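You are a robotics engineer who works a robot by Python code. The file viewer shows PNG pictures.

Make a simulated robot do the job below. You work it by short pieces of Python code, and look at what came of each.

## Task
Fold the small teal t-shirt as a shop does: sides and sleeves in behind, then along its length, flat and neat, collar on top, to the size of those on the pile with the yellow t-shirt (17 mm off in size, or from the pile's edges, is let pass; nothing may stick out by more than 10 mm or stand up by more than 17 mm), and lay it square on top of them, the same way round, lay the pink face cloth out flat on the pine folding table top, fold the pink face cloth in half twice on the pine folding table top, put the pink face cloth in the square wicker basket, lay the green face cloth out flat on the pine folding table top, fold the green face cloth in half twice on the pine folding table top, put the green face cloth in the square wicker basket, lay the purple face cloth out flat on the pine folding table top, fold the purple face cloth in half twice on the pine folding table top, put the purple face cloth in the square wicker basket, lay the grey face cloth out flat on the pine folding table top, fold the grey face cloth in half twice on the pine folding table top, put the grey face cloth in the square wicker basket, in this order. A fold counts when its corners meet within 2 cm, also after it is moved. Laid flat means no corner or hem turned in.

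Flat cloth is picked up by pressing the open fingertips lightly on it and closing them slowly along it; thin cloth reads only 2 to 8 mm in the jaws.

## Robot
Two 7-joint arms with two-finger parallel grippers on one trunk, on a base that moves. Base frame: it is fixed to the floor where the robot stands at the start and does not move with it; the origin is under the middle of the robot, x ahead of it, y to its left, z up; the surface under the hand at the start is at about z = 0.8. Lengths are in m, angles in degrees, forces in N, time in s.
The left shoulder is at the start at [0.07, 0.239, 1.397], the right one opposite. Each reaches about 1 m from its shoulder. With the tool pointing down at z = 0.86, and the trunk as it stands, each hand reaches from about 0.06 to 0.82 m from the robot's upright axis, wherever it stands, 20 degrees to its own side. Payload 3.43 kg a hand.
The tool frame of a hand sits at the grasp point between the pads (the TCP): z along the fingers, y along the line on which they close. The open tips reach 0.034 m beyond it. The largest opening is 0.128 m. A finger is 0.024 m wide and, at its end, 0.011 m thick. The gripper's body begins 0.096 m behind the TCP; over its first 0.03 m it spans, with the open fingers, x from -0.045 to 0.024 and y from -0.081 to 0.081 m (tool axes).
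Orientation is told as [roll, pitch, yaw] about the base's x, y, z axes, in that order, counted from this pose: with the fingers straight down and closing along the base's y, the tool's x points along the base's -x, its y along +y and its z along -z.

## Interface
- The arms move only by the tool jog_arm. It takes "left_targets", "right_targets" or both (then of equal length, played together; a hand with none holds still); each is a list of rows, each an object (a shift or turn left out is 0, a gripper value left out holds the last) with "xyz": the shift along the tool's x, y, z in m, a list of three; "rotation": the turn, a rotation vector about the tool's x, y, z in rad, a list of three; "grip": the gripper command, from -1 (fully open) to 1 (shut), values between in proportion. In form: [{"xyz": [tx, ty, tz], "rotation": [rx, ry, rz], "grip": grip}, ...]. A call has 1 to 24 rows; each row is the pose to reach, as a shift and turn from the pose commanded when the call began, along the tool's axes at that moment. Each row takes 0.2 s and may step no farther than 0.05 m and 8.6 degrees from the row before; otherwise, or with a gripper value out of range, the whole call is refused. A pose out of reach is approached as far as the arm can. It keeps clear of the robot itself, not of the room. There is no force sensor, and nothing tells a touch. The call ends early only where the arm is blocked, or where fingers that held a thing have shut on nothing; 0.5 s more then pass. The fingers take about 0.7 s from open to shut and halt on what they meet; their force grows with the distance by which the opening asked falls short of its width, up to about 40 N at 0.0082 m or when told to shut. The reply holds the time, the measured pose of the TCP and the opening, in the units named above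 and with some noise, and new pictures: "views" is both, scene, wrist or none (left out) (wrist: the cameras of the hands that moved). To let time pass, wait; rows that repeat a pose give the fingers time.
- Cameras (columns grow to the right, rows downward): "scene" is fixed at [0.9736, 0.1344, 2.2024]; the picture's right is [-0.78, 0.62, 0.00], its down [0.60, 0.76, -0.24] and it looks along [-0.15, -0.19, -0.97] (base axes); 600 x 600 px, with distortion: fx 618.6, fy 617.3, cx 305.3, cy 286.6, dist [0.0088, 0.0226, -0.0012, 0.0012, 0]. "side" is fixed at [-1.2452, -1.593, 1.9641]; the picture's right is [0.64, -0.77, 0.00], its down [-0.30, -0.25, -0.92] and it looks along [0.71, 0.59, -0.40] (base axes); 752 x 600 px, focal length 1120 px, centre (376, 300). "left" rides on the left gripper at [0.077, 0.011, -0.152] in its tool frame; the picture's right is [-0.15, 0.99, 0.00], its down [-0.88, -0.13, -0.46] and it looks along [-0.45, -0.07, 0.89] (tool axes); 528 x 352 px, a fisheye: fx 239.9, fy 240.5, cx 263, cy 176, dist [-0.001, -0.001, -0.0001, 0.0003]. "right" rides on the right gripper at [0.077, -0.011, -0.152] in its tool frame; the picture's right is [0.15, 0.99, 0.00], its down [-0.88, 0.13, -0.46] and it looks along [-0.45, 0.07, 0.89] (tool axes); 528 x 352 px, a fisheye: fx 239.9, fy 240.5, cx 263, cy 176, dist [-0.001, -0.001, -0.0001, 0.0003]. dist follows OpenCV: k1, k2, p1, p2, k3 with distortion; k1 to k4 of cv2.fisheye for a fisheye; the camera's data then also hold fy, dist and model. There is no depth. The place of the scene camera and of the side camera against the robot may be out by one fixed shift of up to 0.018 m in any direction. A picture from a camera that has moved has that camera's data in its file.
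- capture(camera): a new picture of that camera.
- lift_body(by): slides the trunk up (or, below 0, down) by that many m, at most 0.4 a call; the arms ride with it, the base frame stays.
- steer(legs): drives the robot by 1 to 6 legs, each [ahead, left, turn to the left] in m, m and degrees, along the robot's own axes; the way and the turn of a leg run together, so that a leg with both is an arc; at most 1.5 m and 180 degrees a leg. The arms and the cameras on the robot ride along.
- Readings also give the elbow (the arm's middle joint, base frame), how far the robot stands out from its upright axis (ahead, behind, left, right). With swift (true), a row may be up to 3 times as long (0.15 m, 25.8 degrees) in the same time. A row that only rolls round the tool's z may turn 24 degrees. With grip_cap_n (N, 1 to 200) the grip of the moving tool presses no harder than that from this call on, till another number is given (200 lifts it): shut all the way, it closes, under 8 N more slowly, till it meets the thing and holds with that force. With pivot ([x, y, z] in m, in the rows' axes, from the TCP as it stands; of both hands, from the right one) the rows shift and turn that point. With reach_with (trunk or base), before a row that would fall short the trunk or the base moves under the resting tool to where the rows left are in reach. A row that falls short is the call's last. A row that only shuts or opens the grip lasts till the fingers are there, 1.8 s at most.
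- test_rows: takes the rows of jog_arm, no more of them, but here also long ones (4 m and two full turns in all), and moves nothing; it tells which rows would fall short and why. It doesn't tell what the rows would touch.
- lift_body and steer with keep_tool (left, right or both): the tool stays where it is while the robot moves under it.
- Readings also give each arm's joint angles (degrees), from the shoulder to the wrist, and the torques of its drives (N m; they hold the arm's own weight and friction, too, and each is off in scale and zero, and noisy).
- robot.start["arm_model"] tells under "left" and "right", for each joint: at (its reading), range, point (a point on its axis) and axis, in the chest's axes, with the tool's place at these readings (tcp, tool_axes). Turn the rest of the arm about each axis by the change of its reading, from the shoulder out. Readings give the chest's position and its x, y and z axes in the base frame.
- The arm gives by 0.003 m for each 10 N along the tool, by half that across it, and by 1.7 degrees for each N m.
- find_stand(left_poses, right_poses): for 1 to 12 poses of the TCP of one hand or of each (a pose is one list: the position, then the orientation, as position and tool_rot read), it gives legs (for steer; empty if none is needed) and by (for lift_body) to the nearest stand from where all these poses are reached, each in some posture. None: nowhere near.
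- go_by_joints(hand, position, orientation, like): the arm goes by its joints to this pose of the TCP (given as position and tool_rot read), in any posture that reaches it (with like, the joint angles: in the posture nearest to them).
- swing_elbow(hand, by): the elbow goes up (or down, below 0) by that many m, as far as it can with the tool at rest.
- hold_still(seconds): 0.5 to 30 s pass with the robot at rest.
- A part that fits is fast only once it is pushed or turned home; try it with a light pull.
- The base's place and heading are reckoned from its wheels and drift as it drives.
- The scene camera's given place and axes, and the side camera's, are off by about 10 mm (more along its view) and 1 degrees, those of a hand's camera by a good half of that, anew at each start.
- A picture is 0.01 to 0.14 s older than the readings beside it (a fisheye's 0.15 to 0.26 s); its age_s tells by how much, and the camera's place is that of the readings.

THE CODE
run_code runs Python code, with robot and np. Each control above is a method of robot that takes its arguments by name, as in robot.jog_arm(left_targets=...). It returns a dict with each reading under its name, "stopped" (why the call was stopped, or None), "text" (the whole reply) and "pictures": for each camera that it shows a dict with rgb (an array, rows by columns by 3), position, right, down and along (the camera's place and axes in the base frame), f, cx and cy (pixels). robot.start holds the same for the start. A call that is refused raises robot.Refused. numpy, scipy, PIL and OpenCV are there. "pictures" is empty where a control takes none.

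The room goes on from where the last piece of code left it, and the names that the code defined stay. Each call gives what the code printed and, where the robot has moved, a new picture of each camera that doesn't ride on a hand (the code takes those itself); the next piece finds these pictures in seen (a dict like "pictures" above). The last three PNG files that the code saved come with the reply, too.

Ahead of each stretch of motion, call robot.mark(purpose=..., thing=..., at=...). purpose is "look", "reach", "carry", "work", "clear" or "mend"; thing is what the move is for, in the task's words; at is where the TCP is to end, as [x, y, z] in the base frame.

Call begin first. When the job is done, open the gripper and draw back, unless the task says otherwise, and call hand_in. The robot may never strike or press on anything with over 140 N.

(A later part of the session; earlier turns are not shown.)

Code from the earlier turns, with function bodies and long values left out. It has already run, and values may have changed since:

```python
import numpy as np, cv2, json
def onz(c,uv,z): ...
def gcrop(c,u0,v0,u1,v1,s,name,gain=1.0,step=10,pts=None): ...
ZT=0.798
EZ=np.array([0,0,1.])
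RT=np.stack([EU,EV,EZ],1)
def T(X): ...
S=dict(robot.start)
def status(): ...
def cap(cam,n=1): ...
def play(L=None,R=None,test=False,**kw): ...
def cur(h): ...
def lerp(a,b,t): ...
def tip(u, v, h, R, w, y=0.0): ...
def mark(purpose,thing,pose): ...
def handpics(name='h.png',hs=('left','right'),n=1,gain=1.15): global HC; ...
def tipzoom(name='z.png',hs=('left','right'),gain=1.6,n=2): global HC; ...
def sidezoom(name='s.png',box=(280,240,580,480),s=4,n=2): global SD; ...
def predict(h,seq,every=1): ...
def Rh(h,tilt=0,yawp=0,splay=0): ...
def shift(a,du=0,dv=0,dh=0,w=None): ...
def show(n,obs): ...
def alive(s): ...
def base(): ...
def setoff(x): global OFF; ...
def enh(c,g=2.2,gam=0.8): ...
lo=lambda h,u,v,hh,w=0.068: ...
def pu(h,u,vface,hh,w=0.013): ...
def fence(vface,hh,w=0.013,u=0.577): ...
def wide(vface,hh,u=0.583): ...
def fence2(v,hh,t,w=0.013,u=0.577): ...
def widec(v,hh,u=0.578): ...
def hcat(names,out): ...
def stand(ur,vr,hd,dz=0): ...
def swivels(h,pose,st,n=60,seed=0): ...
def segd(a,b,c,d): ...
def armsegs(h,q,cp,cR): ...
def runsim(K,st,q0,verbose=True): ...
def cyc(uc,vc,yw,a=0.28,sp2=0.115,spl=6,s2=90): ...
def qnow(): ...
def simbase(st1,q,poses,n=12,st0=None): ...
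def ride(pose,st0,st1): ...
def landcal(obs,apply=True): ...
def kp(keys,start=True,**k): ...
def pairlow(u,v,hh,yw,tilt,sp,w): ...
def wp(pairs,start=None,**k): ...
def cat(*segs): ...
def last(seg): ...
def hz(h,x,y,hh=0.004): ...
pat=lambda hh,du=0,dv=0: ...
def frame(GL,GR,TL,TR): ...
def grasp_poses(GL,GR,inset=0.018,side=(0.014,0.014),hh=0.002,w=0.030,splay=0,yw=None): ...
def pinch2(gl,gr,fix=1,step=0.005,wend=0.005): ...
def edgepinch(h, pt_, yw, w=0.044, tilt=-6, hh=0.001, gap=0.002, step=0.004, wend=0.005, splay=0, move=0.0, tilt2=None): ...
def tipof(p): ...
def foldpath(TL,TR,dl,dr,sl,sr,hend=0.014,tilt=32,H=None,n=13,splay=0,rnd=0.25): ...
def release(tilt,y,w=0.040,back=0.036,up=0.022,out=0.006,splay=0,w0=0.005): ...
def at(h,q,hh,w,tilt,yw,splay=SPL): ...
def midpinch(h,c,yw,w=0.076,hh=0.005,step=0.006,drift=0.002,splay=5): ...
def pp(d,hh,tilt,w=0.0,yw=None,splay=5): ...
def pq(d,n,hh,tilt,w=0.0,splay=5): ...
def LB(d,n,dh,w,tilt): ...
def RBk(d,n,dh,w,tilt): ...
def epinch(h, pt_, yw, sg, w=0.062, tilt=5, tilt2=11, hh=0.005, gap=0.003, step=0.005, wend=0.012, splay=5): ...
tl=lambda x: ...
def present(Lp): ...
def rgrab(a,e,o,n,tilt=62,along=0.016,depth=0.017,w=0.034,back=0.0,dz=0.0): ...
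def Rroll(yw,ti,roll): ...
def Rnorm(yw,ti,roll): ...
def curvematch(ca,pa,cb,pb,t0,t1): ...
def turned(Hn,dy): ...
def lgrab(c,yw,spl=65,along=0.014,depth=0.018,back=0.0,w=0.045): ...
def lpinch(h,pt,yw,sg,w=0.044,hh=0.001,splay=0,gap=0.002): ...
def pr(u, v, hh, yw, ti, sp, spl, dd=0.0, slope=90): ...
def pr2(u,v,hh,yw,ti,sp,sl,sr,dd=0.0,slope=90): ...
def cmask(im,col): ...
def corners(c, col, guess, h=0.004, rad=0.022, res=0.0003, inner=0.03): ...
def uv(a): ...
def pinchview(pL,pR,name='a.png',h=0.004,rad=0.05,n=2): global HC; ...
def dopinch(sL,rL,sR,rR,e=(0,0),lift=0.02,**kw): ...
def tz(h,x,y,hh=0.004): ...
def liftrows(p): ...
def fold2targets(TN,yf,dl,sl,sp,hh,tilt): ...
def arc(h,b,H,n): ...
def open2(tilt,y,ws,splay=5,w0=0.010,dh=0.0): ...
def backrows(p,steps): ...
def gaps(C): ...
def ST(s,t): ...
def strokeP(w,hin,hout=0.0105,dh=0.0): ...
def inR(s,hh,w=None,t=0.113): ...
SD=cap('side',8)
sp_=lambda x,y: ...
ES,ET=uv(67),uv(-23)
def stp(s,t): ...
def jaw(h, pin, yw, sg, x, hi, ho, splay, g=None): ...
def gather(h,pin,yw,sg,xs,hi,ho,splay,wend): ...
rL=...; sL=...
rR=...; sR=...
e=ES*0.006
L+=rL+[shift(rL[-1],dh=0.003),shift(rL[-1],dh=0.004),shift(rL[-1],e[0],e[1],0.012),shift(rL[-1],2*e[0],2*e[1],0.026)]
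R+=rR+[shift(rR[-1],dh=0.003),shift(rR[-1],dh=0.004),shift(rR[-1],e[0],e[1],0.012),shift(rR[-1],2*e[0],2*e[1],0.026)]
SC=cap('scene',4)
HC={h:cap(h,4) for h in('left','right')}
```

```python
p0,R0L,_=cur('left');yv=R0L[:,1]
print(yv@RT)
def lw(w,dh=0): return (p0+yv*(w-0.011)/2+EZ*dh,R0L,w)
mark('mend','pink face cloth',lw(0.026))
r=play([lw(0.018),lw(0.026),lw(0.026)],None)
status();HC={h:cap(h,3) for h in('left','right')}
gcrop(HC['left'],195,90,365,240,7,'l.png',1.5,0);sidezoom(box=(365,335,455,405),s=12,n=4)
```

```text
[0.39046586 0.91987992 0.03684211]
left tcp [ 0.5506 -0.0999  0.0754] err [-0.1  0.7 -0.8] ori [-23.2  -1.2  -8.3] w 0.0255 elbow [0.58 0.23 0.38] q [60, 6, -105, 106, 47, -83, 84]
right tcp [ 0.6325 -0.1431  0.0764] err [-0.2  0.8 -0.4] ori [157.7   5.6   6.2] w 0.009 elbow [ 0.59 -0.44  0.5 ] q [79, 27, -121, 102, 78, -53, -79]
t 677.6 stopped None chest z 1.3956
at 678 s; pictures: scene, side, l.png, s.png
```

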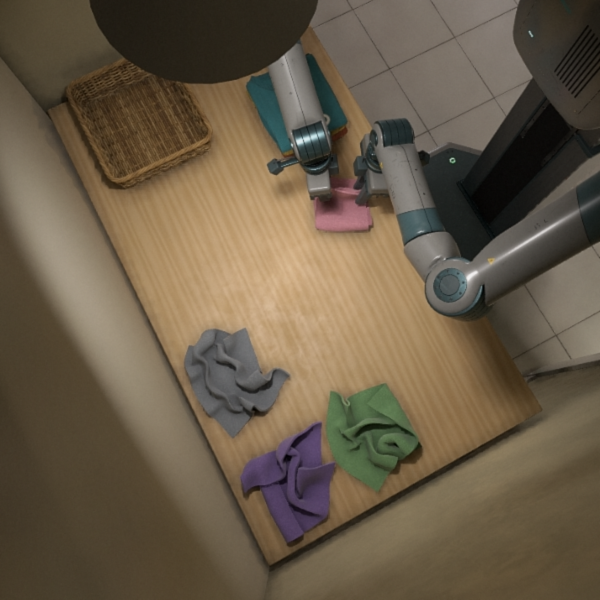

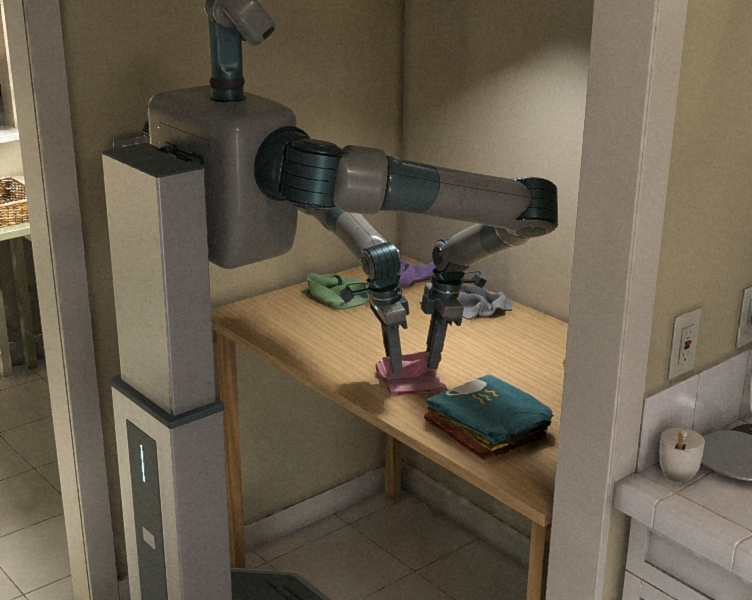

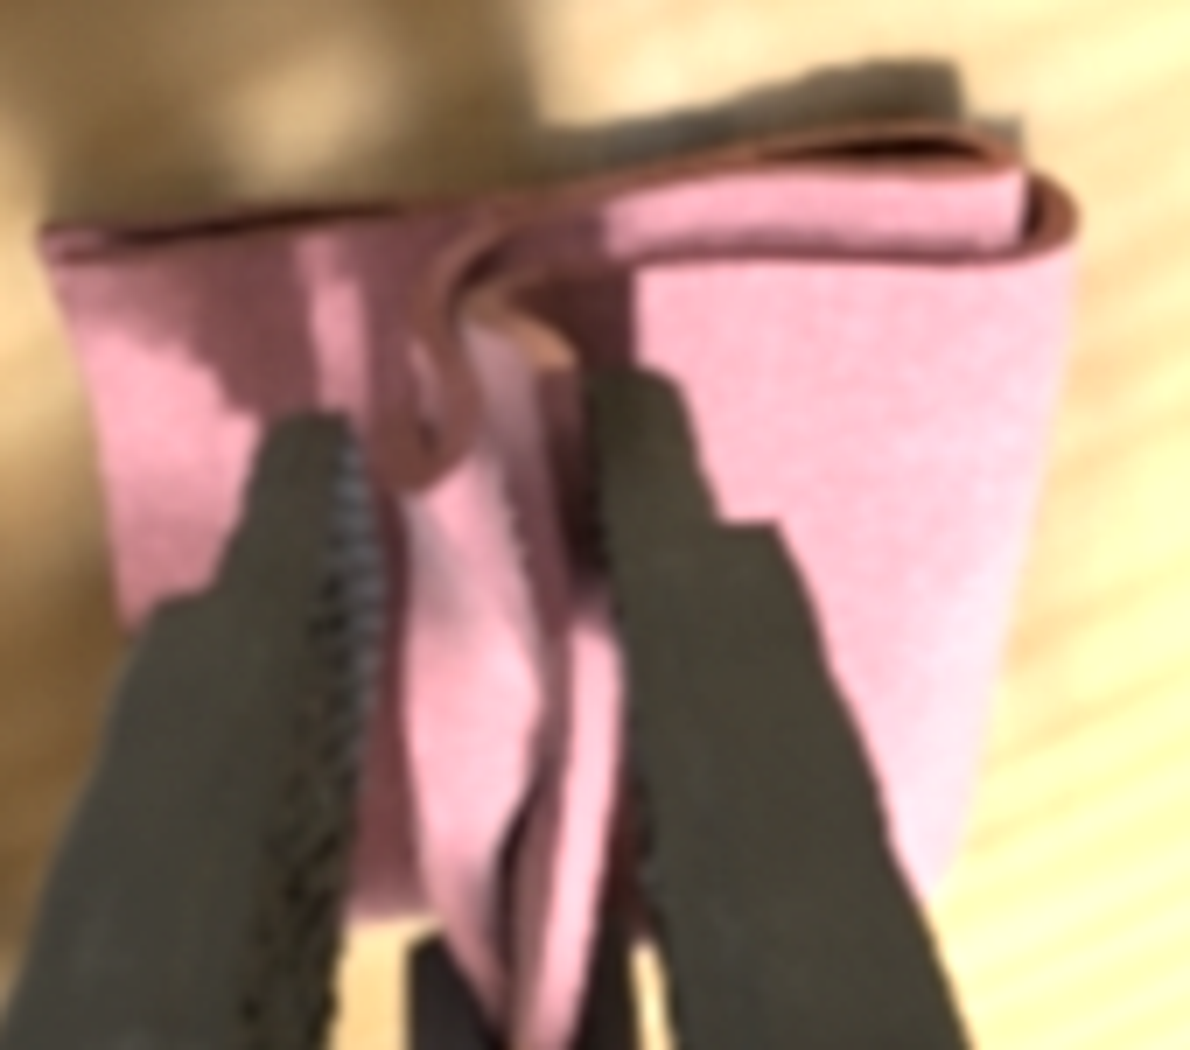

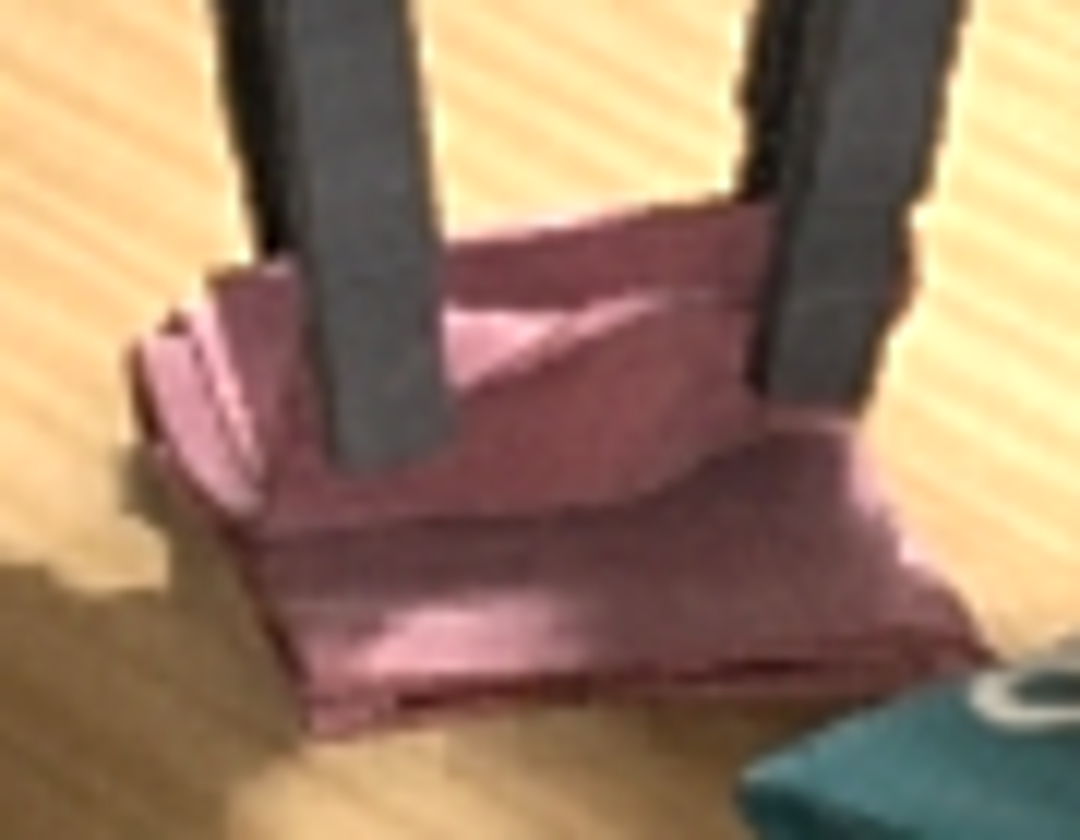

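```python
ti=-18
eL,eR=at('left',stp(0.236,0.016),0.014,0,ti,68,8),at('right',stp(0.236,0.099),0.014,0,ti,68,8)
mark('mend','pink face cloth',eL)
cl=(p0,R0L,0.0)
r=play([(p0+yv*0.003,R0L,0.0),cl,cl],None,grip_cap_n=8)
print(S['left_width'],S['right_width'])
if 0.004<S['left_width']<0.014:
    L=arc('left',eL,0.055,10);R=arc('right',eR,0.055,10)
    print(np.array([tipof(p) for p in L]).round(3))
    predict('left',L);predict('right',R)
    r=play(L,R)
status();handpics();sidezoom()
```

```text
0.0113 0.009
[[ 0.559 -0.092  0.055]
 [ 0.566 -0.077  0.066]
 [ 0.573 -0.061  0.076]
 [ 0.579 -0.045  0.082]
 [ 0.586 -0.03   0.083]
 [ 0.593 -0.014  0.077]
 [ 0.599  0.002  0.065]
 [ 0.606  0.018  0.049]
 [ 0.613  0.033  0.032]
 [ 0.619  0.049  0.014]]
left elbow v range 0.25 0.44 h min 0.38 end [0.52 0.44 0.4 ] q [58, 35, -101, 104, 61, -51, 54] res 0.0
right elbow v range -0.42 -0.16 h min 0.44 end [ 0.59 -0.16  0.44] q [70, -11, -119, 46, 99, -77, -98] res 0.0002
left tcp [0.6193 0.0638 0.0457] err [ 0.3  3.2 -0.3] ori [-20.5 -19.9  -1. ] w 0.0087 elbow [0.52 0.44 0.4 ] q [58, 36, -100, 105, 60, -51, 54]
right tcp [0.7039 0.0272 0.0464] err [-0.2  2.6  0.4] ori [154.8 -13.8  15. ] w 0.0101 elbow [ 0.59 -0.16  0.44] q [70, -11, -119, 47, 99, -78, -97]
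t 681.5 stopped None chest z 1.3952
at 681 s; pictures: scene, side, h.png, s.png
```

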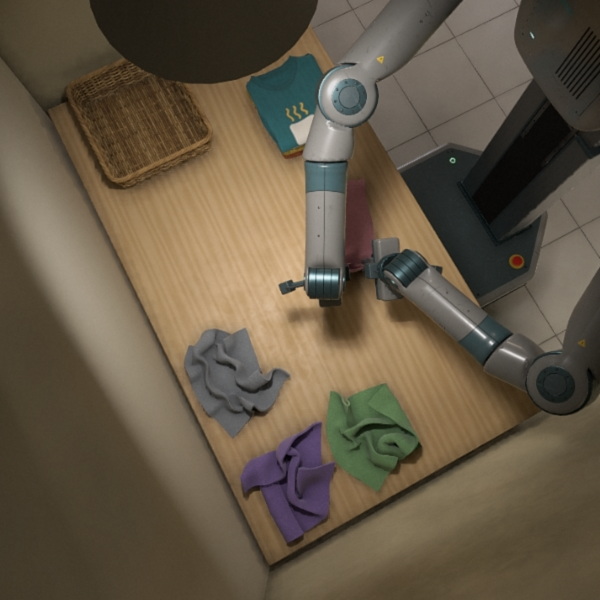

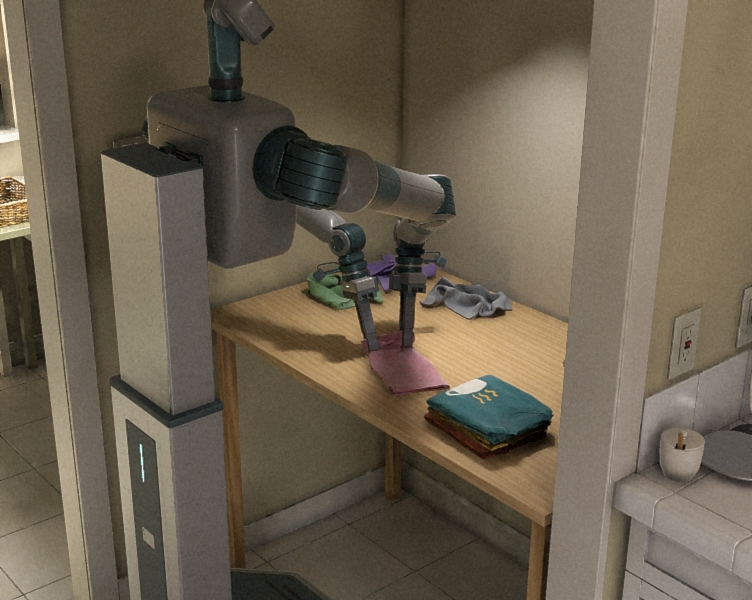

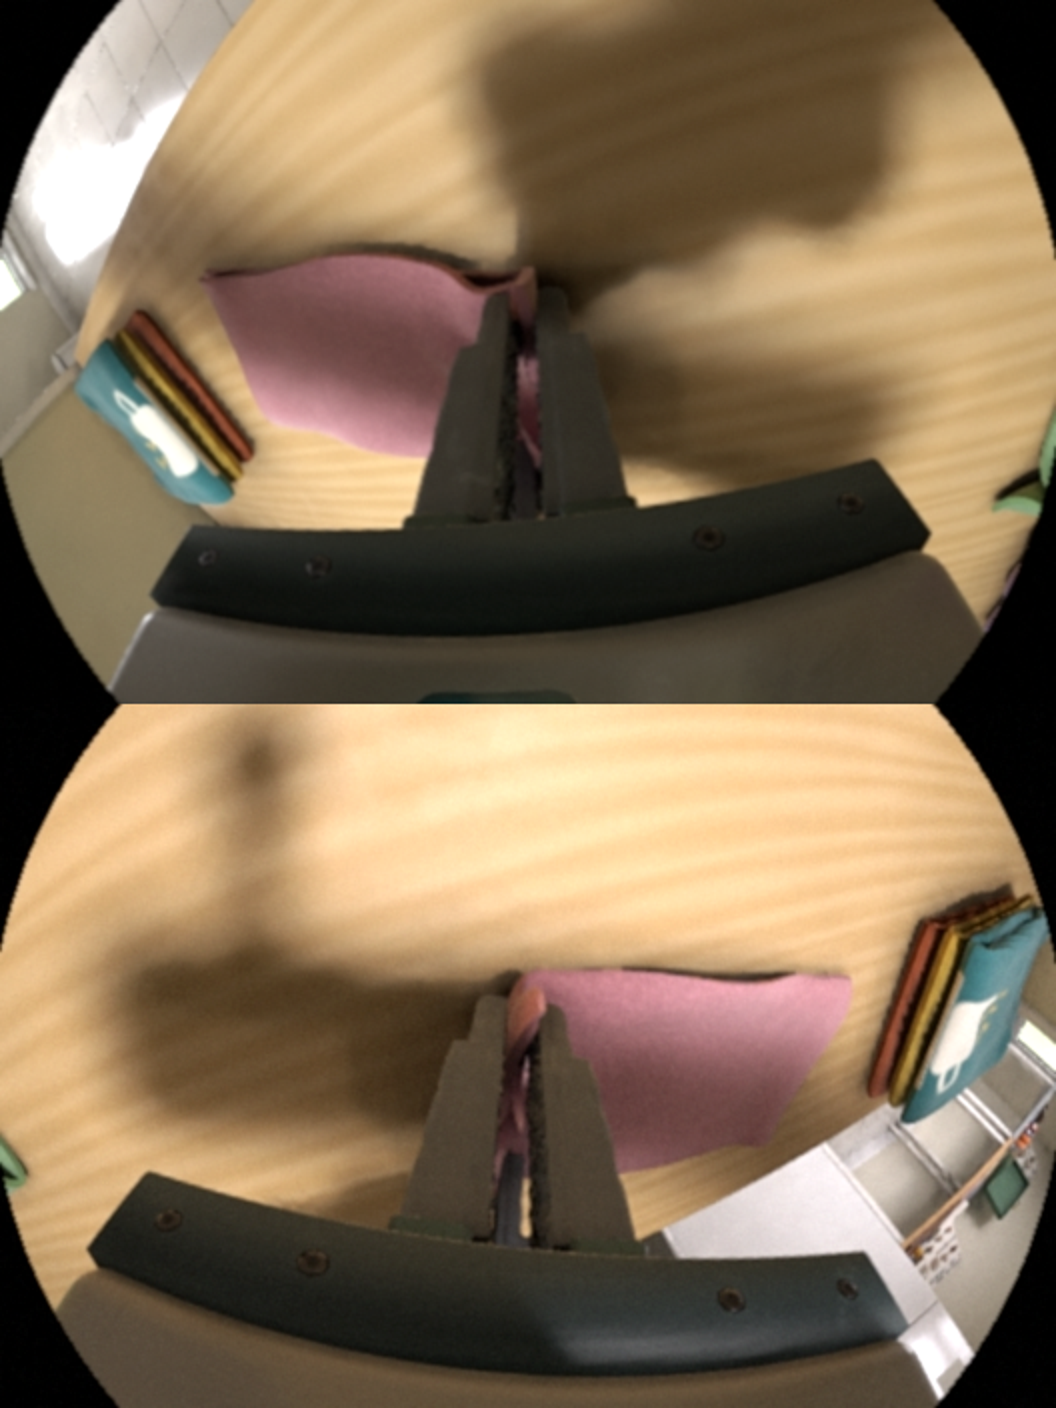

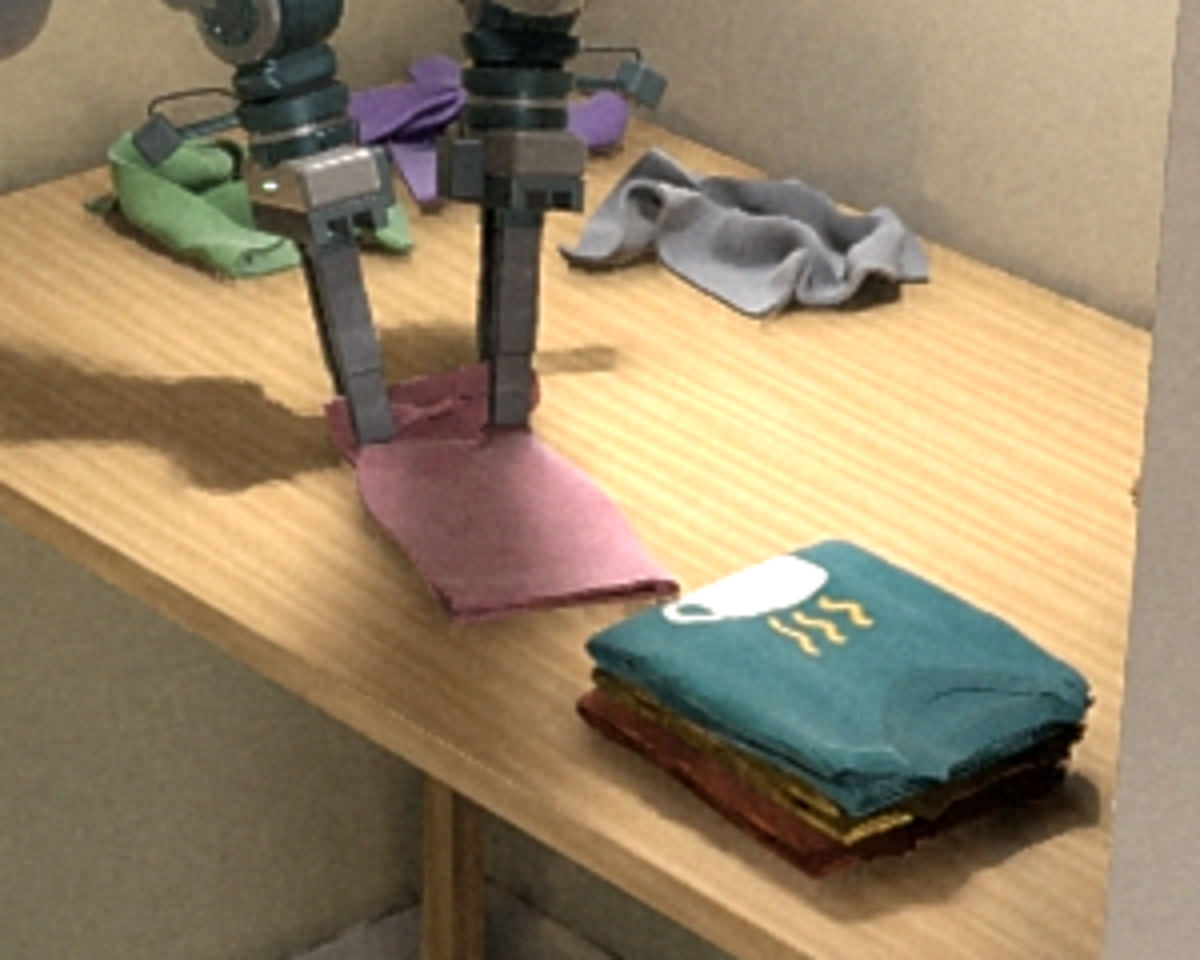

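```python
def lowg(h,q,hh,w,tilt,yw,splay):
    sg=(-1 if h=='left' else 1)*(1 if tilt>=0 else -1)
    return tip(q[0],q[1],hh,Rh(h,tilt,yw,splay),w,y=sg*w/2)
def letgo(h,tilt,yw,splay,steps,w0=0.010):
    # steps: (back, up, opening, tilt); the lower finger's tip is the reference
    p,R,_=cur(h);sg=(-1 if h=='left' else 1)*(1 if tilt>=0 else -1);t=T(p+R@np.array([0,sg*w0/2,0.034]));e=-uv(yw)*np.sign(tilt)
    return [lowg(h,t[:2]+e*b,t[2]+dh,w,ti,yw,splay) for b,dh,w,ti in steps]
st=[(0.003,-0.001,0.012,-18),(0.006,-0.002,0.024,-18),(0.007,-0.002,0.038,-18),(0.008,-0.002,0.050,-18),(0.016,-0.001,0.052,-18),(0.032,0.001,0.052,-17),(0.048,0.006,0.052,-15),(0.058,0.020,0.050,-12),(0.058,0.045,0.046,-8),(0.05,0.07,0.044,-4)]
L=letgo('left',-18,68,8,st);R=letgo('right',-18,68,8,st)
L[0]=(L[0][0],L[0][1],0.0);R[0]=(R[0][0],R[0][1],0.0)
predict('left',L);predict('right',R)
mark('clear','pink face cloth',L[-1])
r=play(L,R)
status();handpics();sidezoom(box=(345,320,465,410),s=10,n=3)
```

```text
left elbow v range 0.43 0.45 h min 0.4 end [0.55 0.43 0.44] q [67, 34, -101, 114, 56, -69, 65] res 0.0002
right elbow v range -0.22 -0.15 h min 0.44 end [ 0.62 -0.22  0.5 ] q [79, -1, -114, 68, 97, -67, -90] res 0.0002
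left tcp [0.6283 0.0834 0.1164] err [ 0.1 -0.1 -1.2] ori [-21.4  -6.9  -6.2] w 0.0435 elbow [0.55 0.43 0.44] q [66, 35, -101, 115, 55, -70, 66]
right tcp [0.7129 0.0472 0.1172] err [-0.5 -0.4 -0.4] ori [157.8  -0.7   9. ] w 0.0441 elbow [ 0.62 -0.23  0.5 ] q [79, -1, -115, 69, 97, -67, -89]
t 684.8 stopped None chest z 1.3946
at 685 s; pictures: scene, side, h.png, s.png
```

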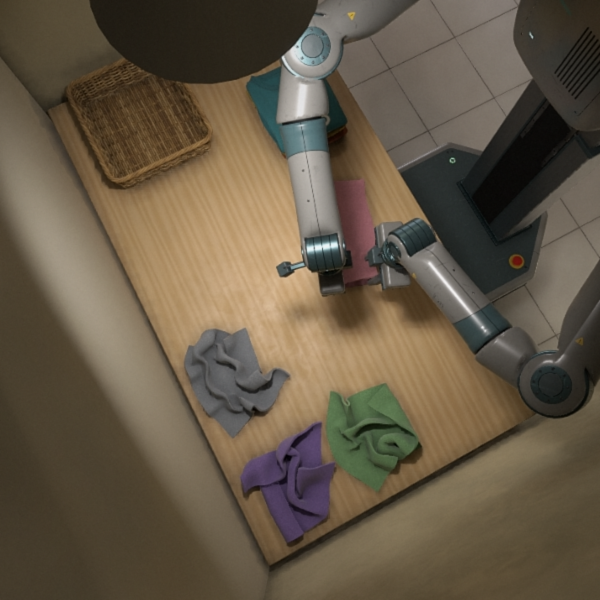

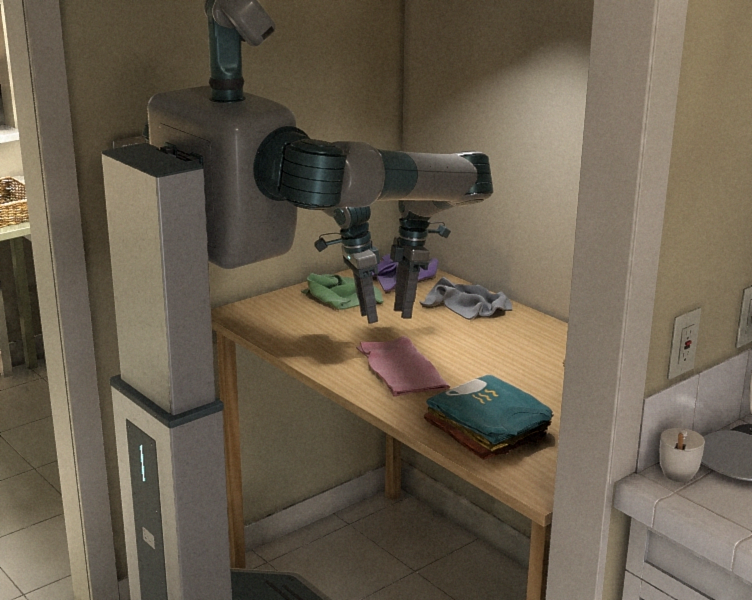

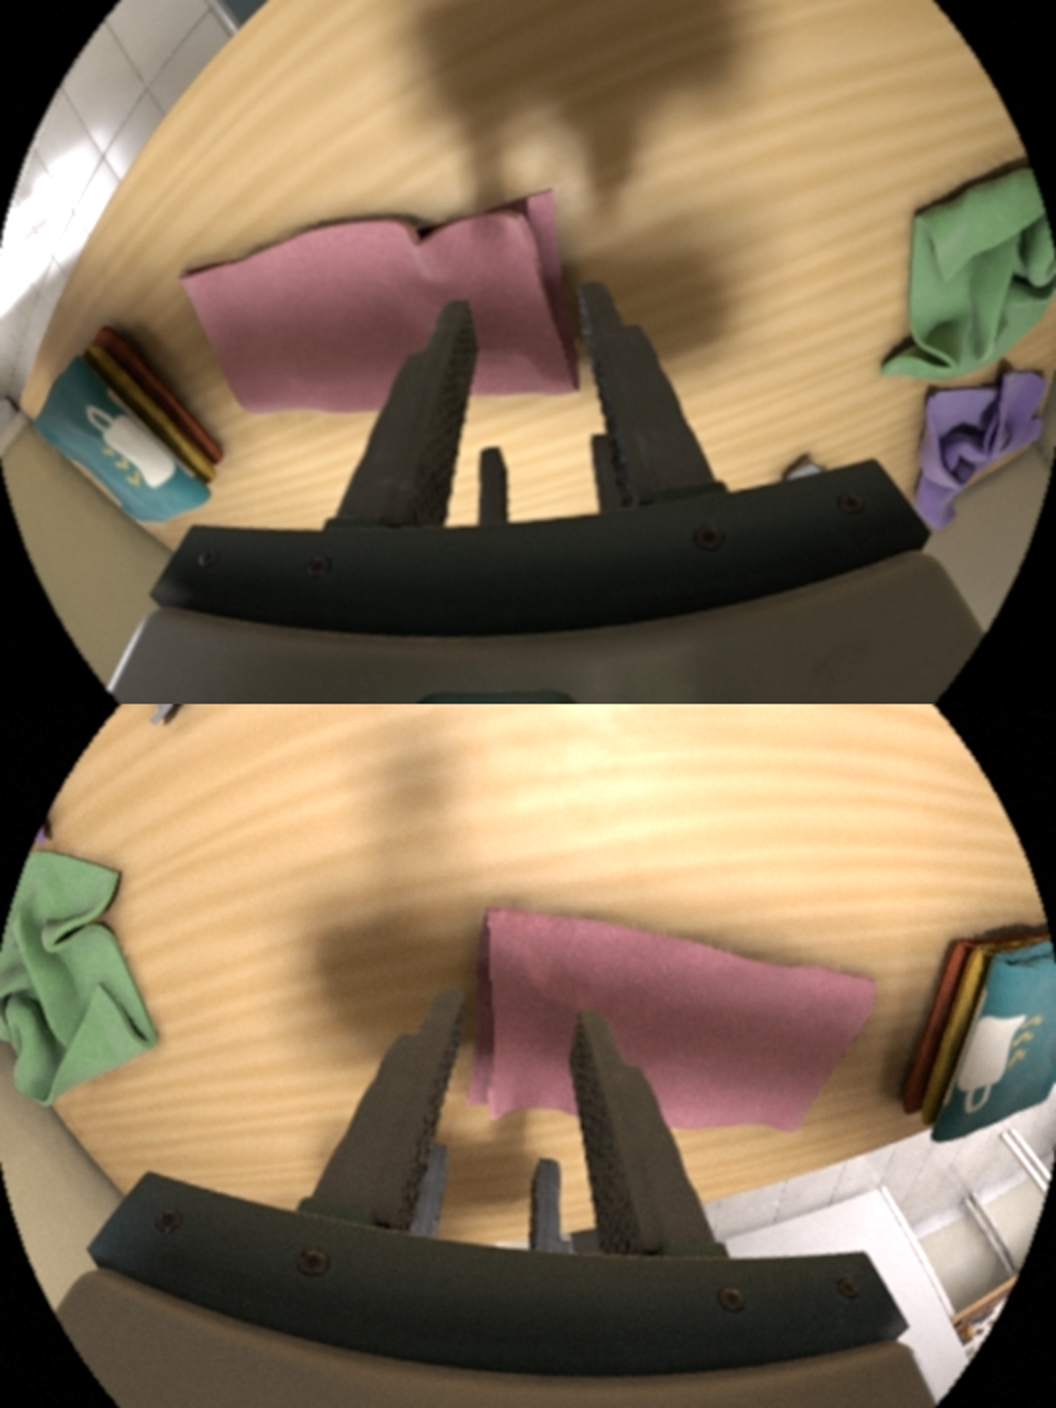

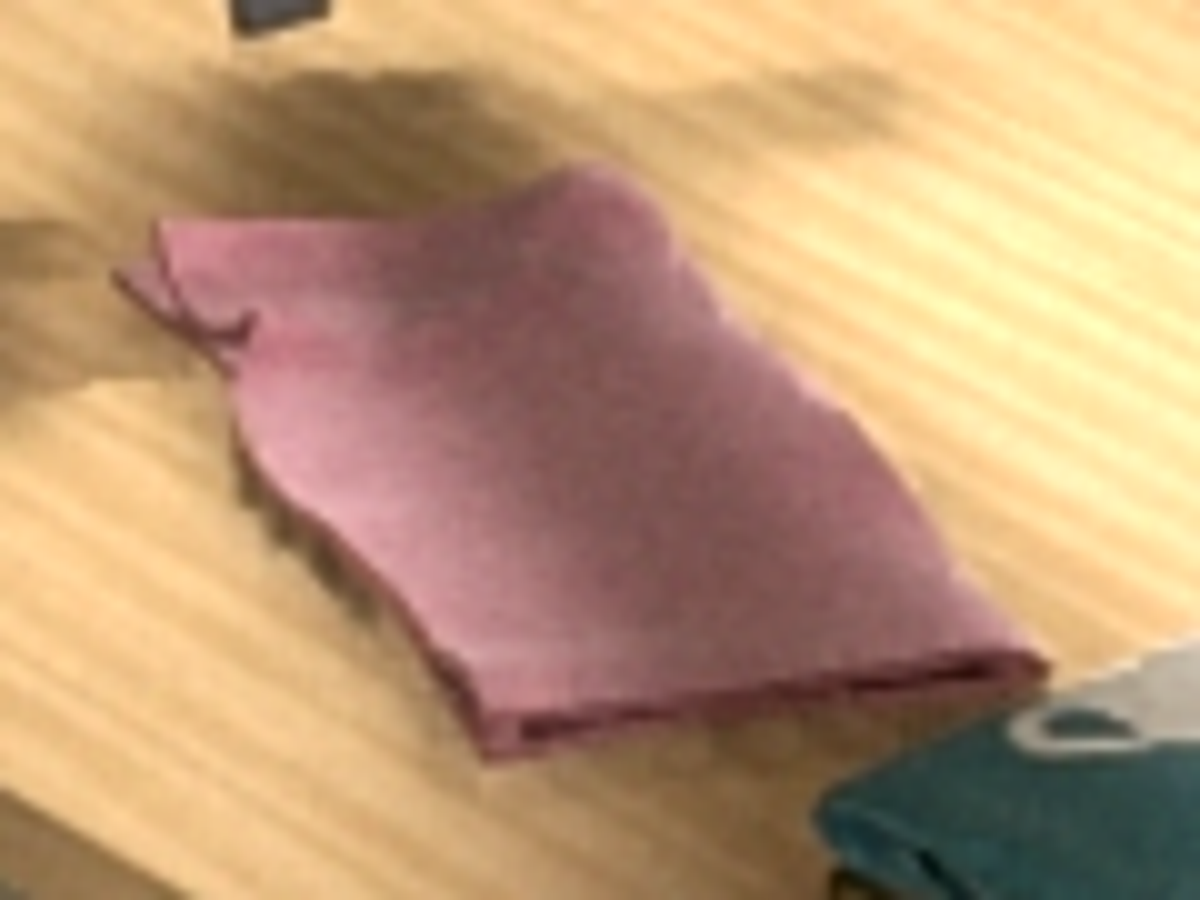

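```python
HC={h:cap(h,4) for h in('left','right')}
gcrop(HC['left'],80,85,300,215,6,'l.png',1.5,10);gcrop(HC['right'],225,90,445,225,6,'r.png',1.6,10)
SC=cap('scene',4);gcrop(SC,325,170,405,300,9,'a.png',1.7,10)
```

```text
at 685 s; pictures: l.png, r.png, a.png
```

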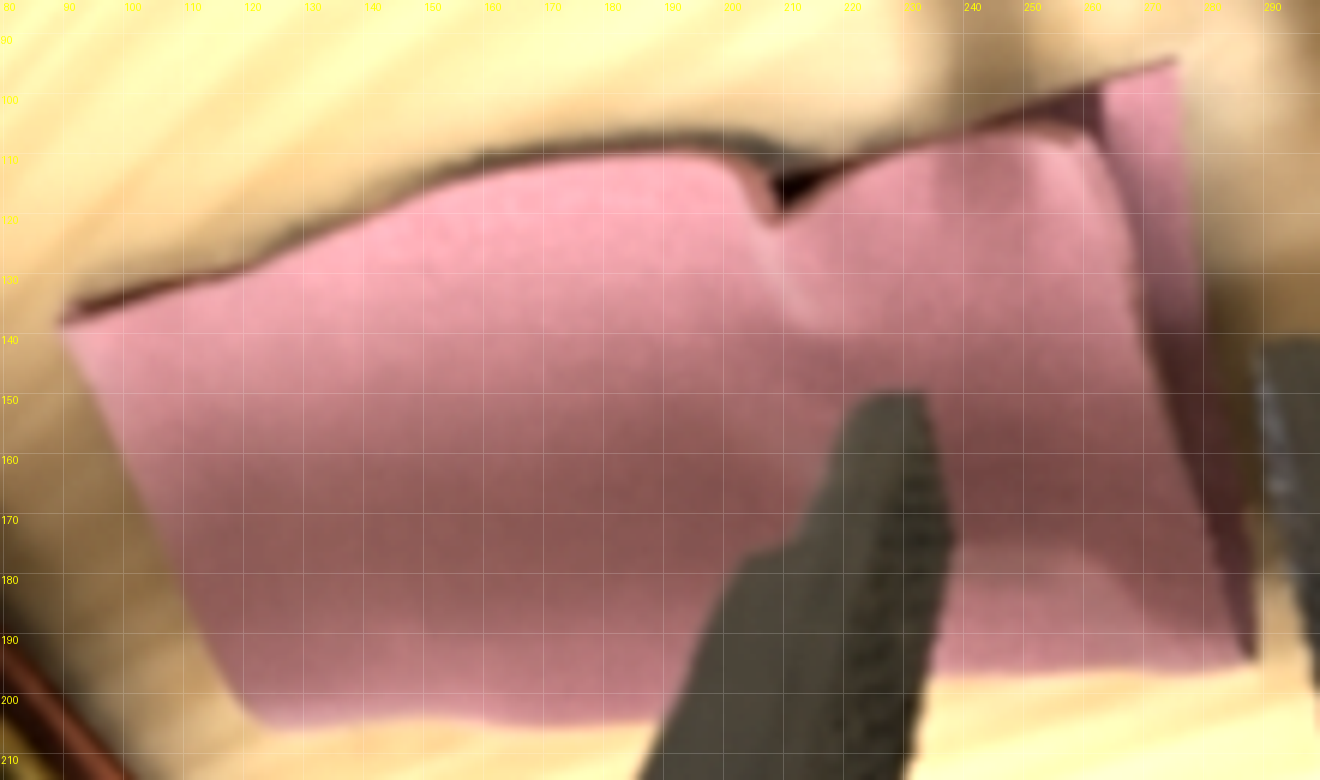

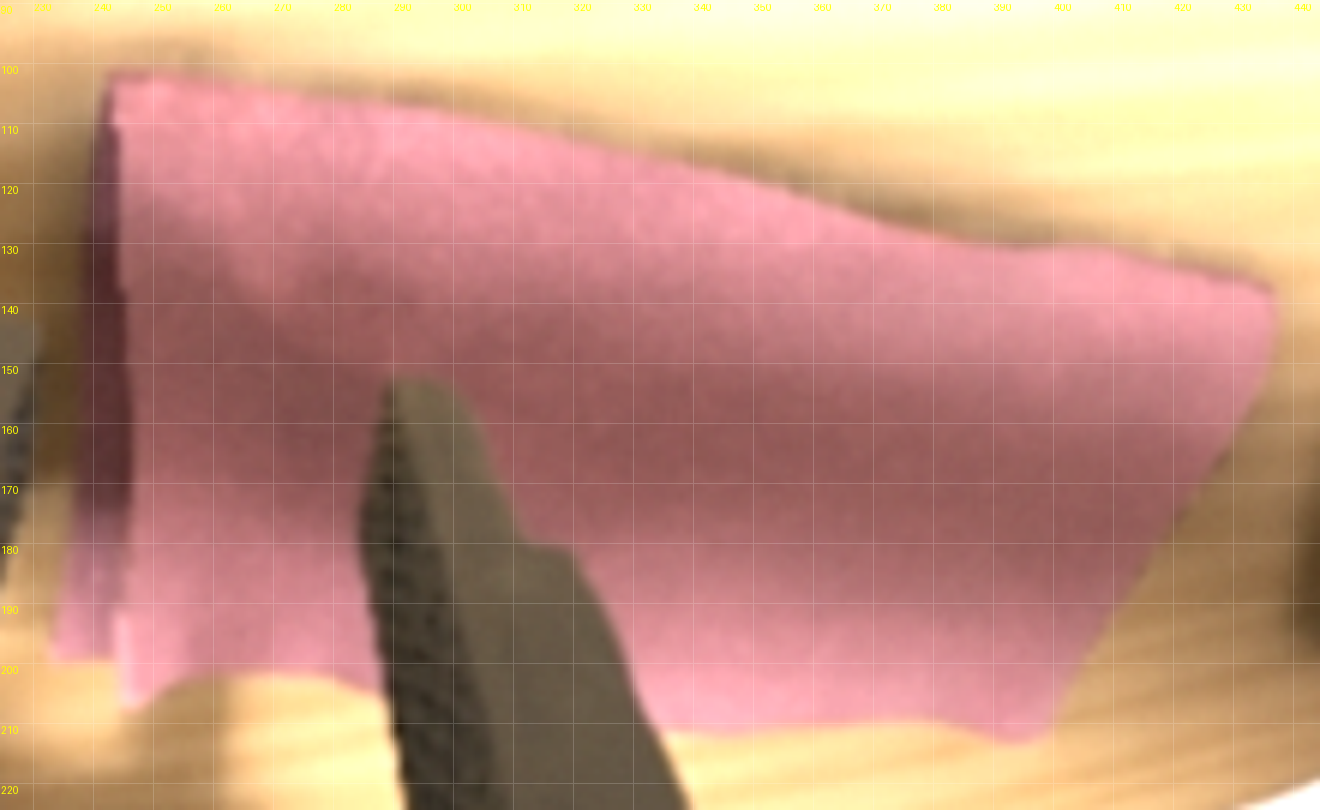

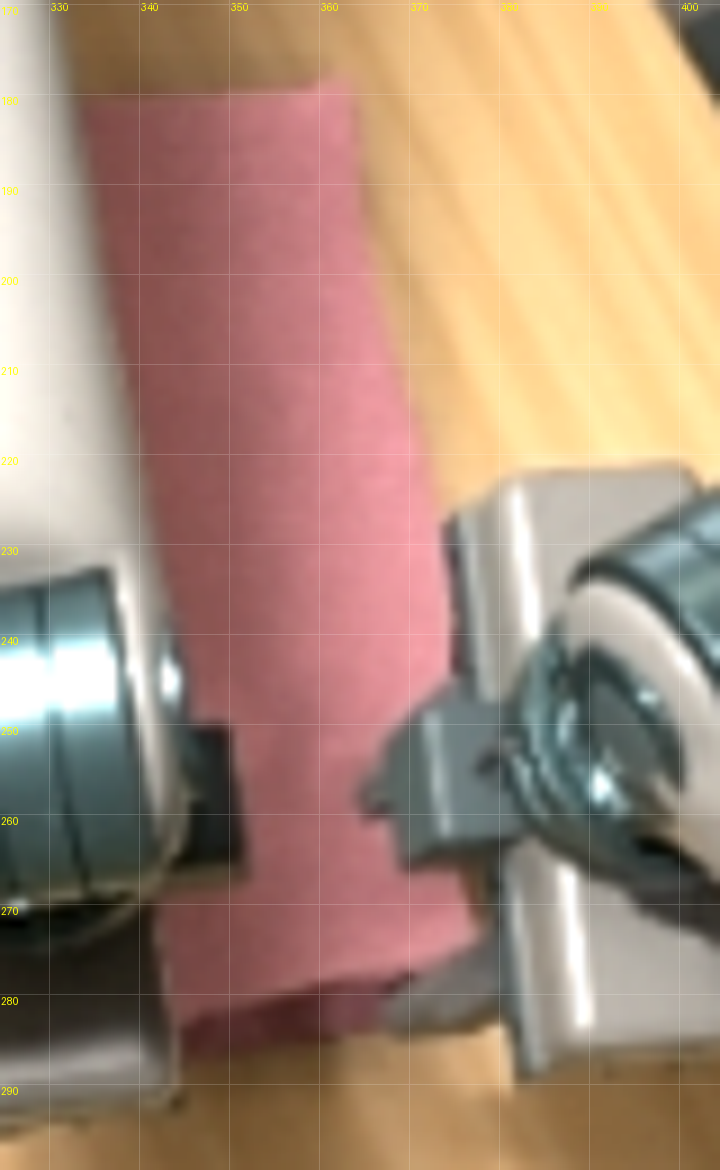

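```python
Lc,Rc=HC['left'],HC['right']
def sz(x,y,box=(345,320),s=10): return (box[0]+x/s-0.5,box[1]+y/s-0.5)
C4=show('c4',[(Lc,(275.8,94.3)),(Rc,(232.7,199.3)),(SD,sz(112,272))])
C3=show('c3',[(Lc,(258,108.5)),(Rc,(245.3,207.8)),(SD,sz(158,220))])
C2=show('c2',[(Lc,(89,138.8)),(Rc,(396.5,213.5)),(SD,sz(478,708))])
C1=show('c1',[(Lc,(90.5,135)),(SD,sz(487,762))])
print('c1 on table',T(onz(Lc,(90.5,135),ZT+0.003)[0]),T(onz(SD,sz(487,762),ZT+0.003)[0]))
show('ruck',[(Lc,(208.5,122)),(SD,sz(252,315))])
show('farleft',[(Lc,(288.5,195.5)),(Rc,(243,101.5))])
for px in [(100,134.5),(120,129),(140,120),(160,112.5),(180,110),(197,110),(230,110),(245,106.5)]: print('T edge',px,T(onz(Lc,px,ZT+0.009)[0]).round(4))
for px in [(212,114),(230,108),(245,103.5),(260,99)]: print('B edge',px,T(onz(Lc,px,ZT+0.003)[0]).round(4))
for px in [(243,101.5),(270,103.5),(300,107.5),(340,117),(380,128.5),(410,131),(436.5,137.5)]: print('crease',px,T(onz(Rc,px,ZT+0.008)[0]).round(4))
for px in [(334,211),(360,211),(375,209.5),(390,213)]: print('near edge R',px,T(onz(Rc,px,ZT+0.009)[0]).round(4))
```

```text
c4 [0.6092 0.1017 0.004 ] [0.0019 0.0014 0.0017]
c3 [0.6084 0.0833 0.0249] [0.0014 0.0004 0.0016]
c2 [ 0.5175 -0.139   0.0145] [0.0022 0.0015 0.0017]
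c1 [ 0.5154 -0.1448  0.0028] [0.0009 0.0009]
c1 on table [ 0.51617695 -0.14535612  0.003     ] [ 0.51397946 -0.14521616  0.003     ]
ruck [0.5948 0.0312 0.0236] [0.0019 0.0019]
farleft [0.7356 0.0518 0.0098] [0.0007 0.0007]
T edge (100, 134.5) [ 0.5269 -0.1219  0.009 ]
T edge (120, 129) [ 0.5414 -0.0853  0.009 ]
T edge (140, 120) [ 0.5501 -0.05    0.009 ]
T edge (160, 112.5) [ 0.5585 -0.0201  0.009 ]
T edge (180, 110) [0.5701 0.0032 0.009 ]
T edge (197, 110) [0.5811 0.0203 0.009 ]
T edge (230, 110) [0.6006 0.0519 0.009 ]
T edge (245, 106.5) [0.6055 0.068  0.009 ]
B edge (212, 114) [0.5953 0.0294 0.003 ]
B edge (230, 108) [0.6   0.051 0.003]
B edge (245, 103.5) [0.604  0.0681 0.003 ]
B edge (260, 99) [0.6077 0.0847 0.003 ]
crease (243, 101.5) [0.7347 0.0513 0.008 ]
crease (270, 103.5) [0.7258 0.025  0.008 ]
crease (300, 107.5) [ 0.7145 -0.0049  0.008 ]
crease (340, 117) [ 0.6945 -0.0479  0.008 ]
crease (380, 128.5) [ 0.6702 -0.0988  0.008 ]
crease (410, 131) [ 0.6585 -0.1448  0.008 ]
crease (436.5, 137.5) [ 0.6399 -0.195   0.008 ]
near edge R (334, 211) [ 0.552  -0.0331  0.009 ]
near edge R (360, 211) [ 0.5383 -0.0744  0.009 ]
near edge R (375, 209.5) [ 0.5328 -0.1002  0.009 ]
near edge R (390, 213) [ 0.5144 -0.1297  0.009 ]
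at 685 s; pictures: none, as the robot has not moved
```

```python
YW=-21;EA,EL_=uv(YW),uv(YW+90)
ptL=np.array([0.6075,0.0833])-EL_*0.010+EA*0.002
ptR=np.array([0.5165,-0.139])+EL_*0.014+EA*0.002
xs=[0.042,0.037,0.033,0.029,0.025,0.021,0.017,0.013]
def tpinch(h,pt,yw):
    pin=pt+uv(yw)*0.035
    return gather(h,pin,yw,-1,xs,[0.0074,0.0074,0.0074,0.0074,0.0076,0.0078,0.008,0.0082],[0.0068,0.0068,0.007,0.0072,0.0074,0.0076,0.0078,0.008],0,0.005)+(pin,)
sL,rL,pinL=tpinch('left',ptL,YW);sR,rR,pinR=tpinch('right',ptR,YW)
print(ptL,ptR,np.linalg.norm(ptL-ptR))
endL=at('left',pinL+EL_*0.008,0.012,0,20,YW,0);endR=at('right',pinR-EL_*0.012,0.012,0,20,YW,0)
runsim([('now',(cur('left'),cur('right'))),('start',(sL,sR)),('end',(endL,endR)),('back',(shift(endL,-0.04,0.015,0.04),shift(endR,-0.04,0.015,0.04)))],base(),qnow())
midL=lerp(cur('left'),shift(sL,dh=0.07),0.5);midR=shift(lerp(cur('right'),shift(sR,dh=0.07),0.5),0.02,-0.02,0.01)
L,R=wp([(midL,midR),(shift(sL,dh=0.06),shift(sR,dh=0.06)),(shift(sL,dh=0.04),shift(sR,dh=0.04))],step=0.04,ang=7.5)
print(len(L));predict('left',L);predict('right',R)
q=qnow();runsim([(str(i),(L[i],R[i])) for i in range(0,len(L),2)],base(),q)
```

```text
[0.60578348 0.07324746] [ 0.52338431 -0.12664661] 0.21621115191749565
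now    | l el [0.54 0.43 0.45] q [66, 34, -101, 113, 56, -69, 64]  | r el [ 0.62 -0.22  0.5 ] q [78, -1, -115, 67, 98, -67, -90]  gap 0.039
start  | l el [0.59 0.35 0.47] q [73, 22, -122, 101, 63, -58, -19]  | r el [ 0.58 -0.42  0.45] q [71, 25, -124, 114, 52, -63, 36]  gap 0.120
end    | l el [0.56 0.39 0.44] q [69, 28, -121, 110, 31, -59, -2]  | r el [ 0.58 -0.39  0.43] q [67, 21, -128, 120, 32, -81, 51]  gap 0.140
back   | l el [0.56 0.42 0.46] q [70, 32, -121, 121, 30, -65, 1]  | r el [ 0.58 -0.38  0.43] q [68, 19, -126, 128, 33, -90, 56]  gap 0.140
14
left elbow v range 0.36 0.43 h min 0.45 end [0.6  0.36 0.49] q [77, 24, -119, 107, 65, -62, -18] res 0.0002
right elbow v range -0.42 -0.24 h min 0.48 end [ 0.59 -0.42  0.48] q [76, 25, -124, 119, 55, -65, 38] res 0.0
0      | l el [0.55 0.43 0.45] q [67, 34, -102, 113, 57, -69, 61]  | r el [ 0.62 -0.24  0.51] q [79, 0, -115, 70, 97, -66, -85]  gap 0.036
2      | l el [0.55 0.42 0.46] q [69, 33, -105, 112, 59, -67, 47]  | r el [ 0.63 -0.28  0.52] q [81, 6, -117, 81, 93, -62, -65]  gap 0.036
4      | l el [0.56 0.41 0.47] q [71, 32, -108, 111, 61, -66, 34]  | r el [ 0.63 -0.32  0.53] q [83, 11, -119, 91, 88, -59, -46]  gap 0.046
6      | l el [0.57 0.4  0.48] q [73, 30, -110, 110, 63, -65, 21]  | r el [ 0.62 -0.35  0.54] q [83, 15, -121, 99, 82, -57, -25]  gap 0.061
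8      | l el [0.58 0.39 0.49] q [75, 28, -113, 109, 65, -64, 8]  | r el [ 0.61 -0.38  0.53] q [83, 19, -122, 107, 74, -58, -4]  gap 0.079
10     | l el [0.59 0.38 0.49] q [76, 26, -116, 109, 66, -63, -5]  | r el [ 0.6  -0.4   0.52] q [80, 22, -123, 114, 65, -61, 16]  gap 0.097
12     | l el [0.59 0.36 0.5 ] q [77, 24, -118, 107, 66, -62, -17]  | r el [ 0.59 -0.42  0.49] q [76, 25, -122, 120, 57, -65, 35]  gap 0.118
at 685 s; pictures: none, as the robot has not moved
```

```python
def mix(a,b,tp,tr): 
    return (lerp(a,b,tp)[0],lerp(a,b,tr)[1],lerp(a,b,tp)[2])
midL=mix(cur('left'),shift(sL,dh=0.07),0.5,0.25);midR=shift(mix(cur('right'),shift(sR,dh=0.07),0.5,0.25),0.02,-0.01,0.005)
L,R=wp([(midL,midR),(shift(sL,dh=0.06),shift(sR,dh=0.06)),(shift(sL,dh=0.035),shift(sR,dh=0.035))],step=0.04,ang=7.8)
mark('mend','pink face cloth',sL)
r=play(L,R);status();handpics(n=2);pinchview([ptL,pinL,C3[:2],C4[:2]],[ptR,pinR,C2[:2],C1[:2]],h=0.01)
```

```text
left tcp [0.6186 0.0688 0.075 ] err [ 0.2  0.4 -1.1] ori [-110.9   -0.5   -0.7] w 0.0435 elbow [0.6  0.36 0.49] q [77, 24, -120, 107, 64, -61, -17]
right tcp [ 0.5364 -0.1312  0.0753] err [ 0.4  0.3 -0.8] ori [69.2 -0.1 -0.7] w 0.0412 elbow [ 0.58 -0.43  0.46] q [73, 26, -121, 119, 54, -67, 36]
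t 688.8 stopped None chest z 1.3948
at 689 s; pictures: scene, side, h.png, a.png
```

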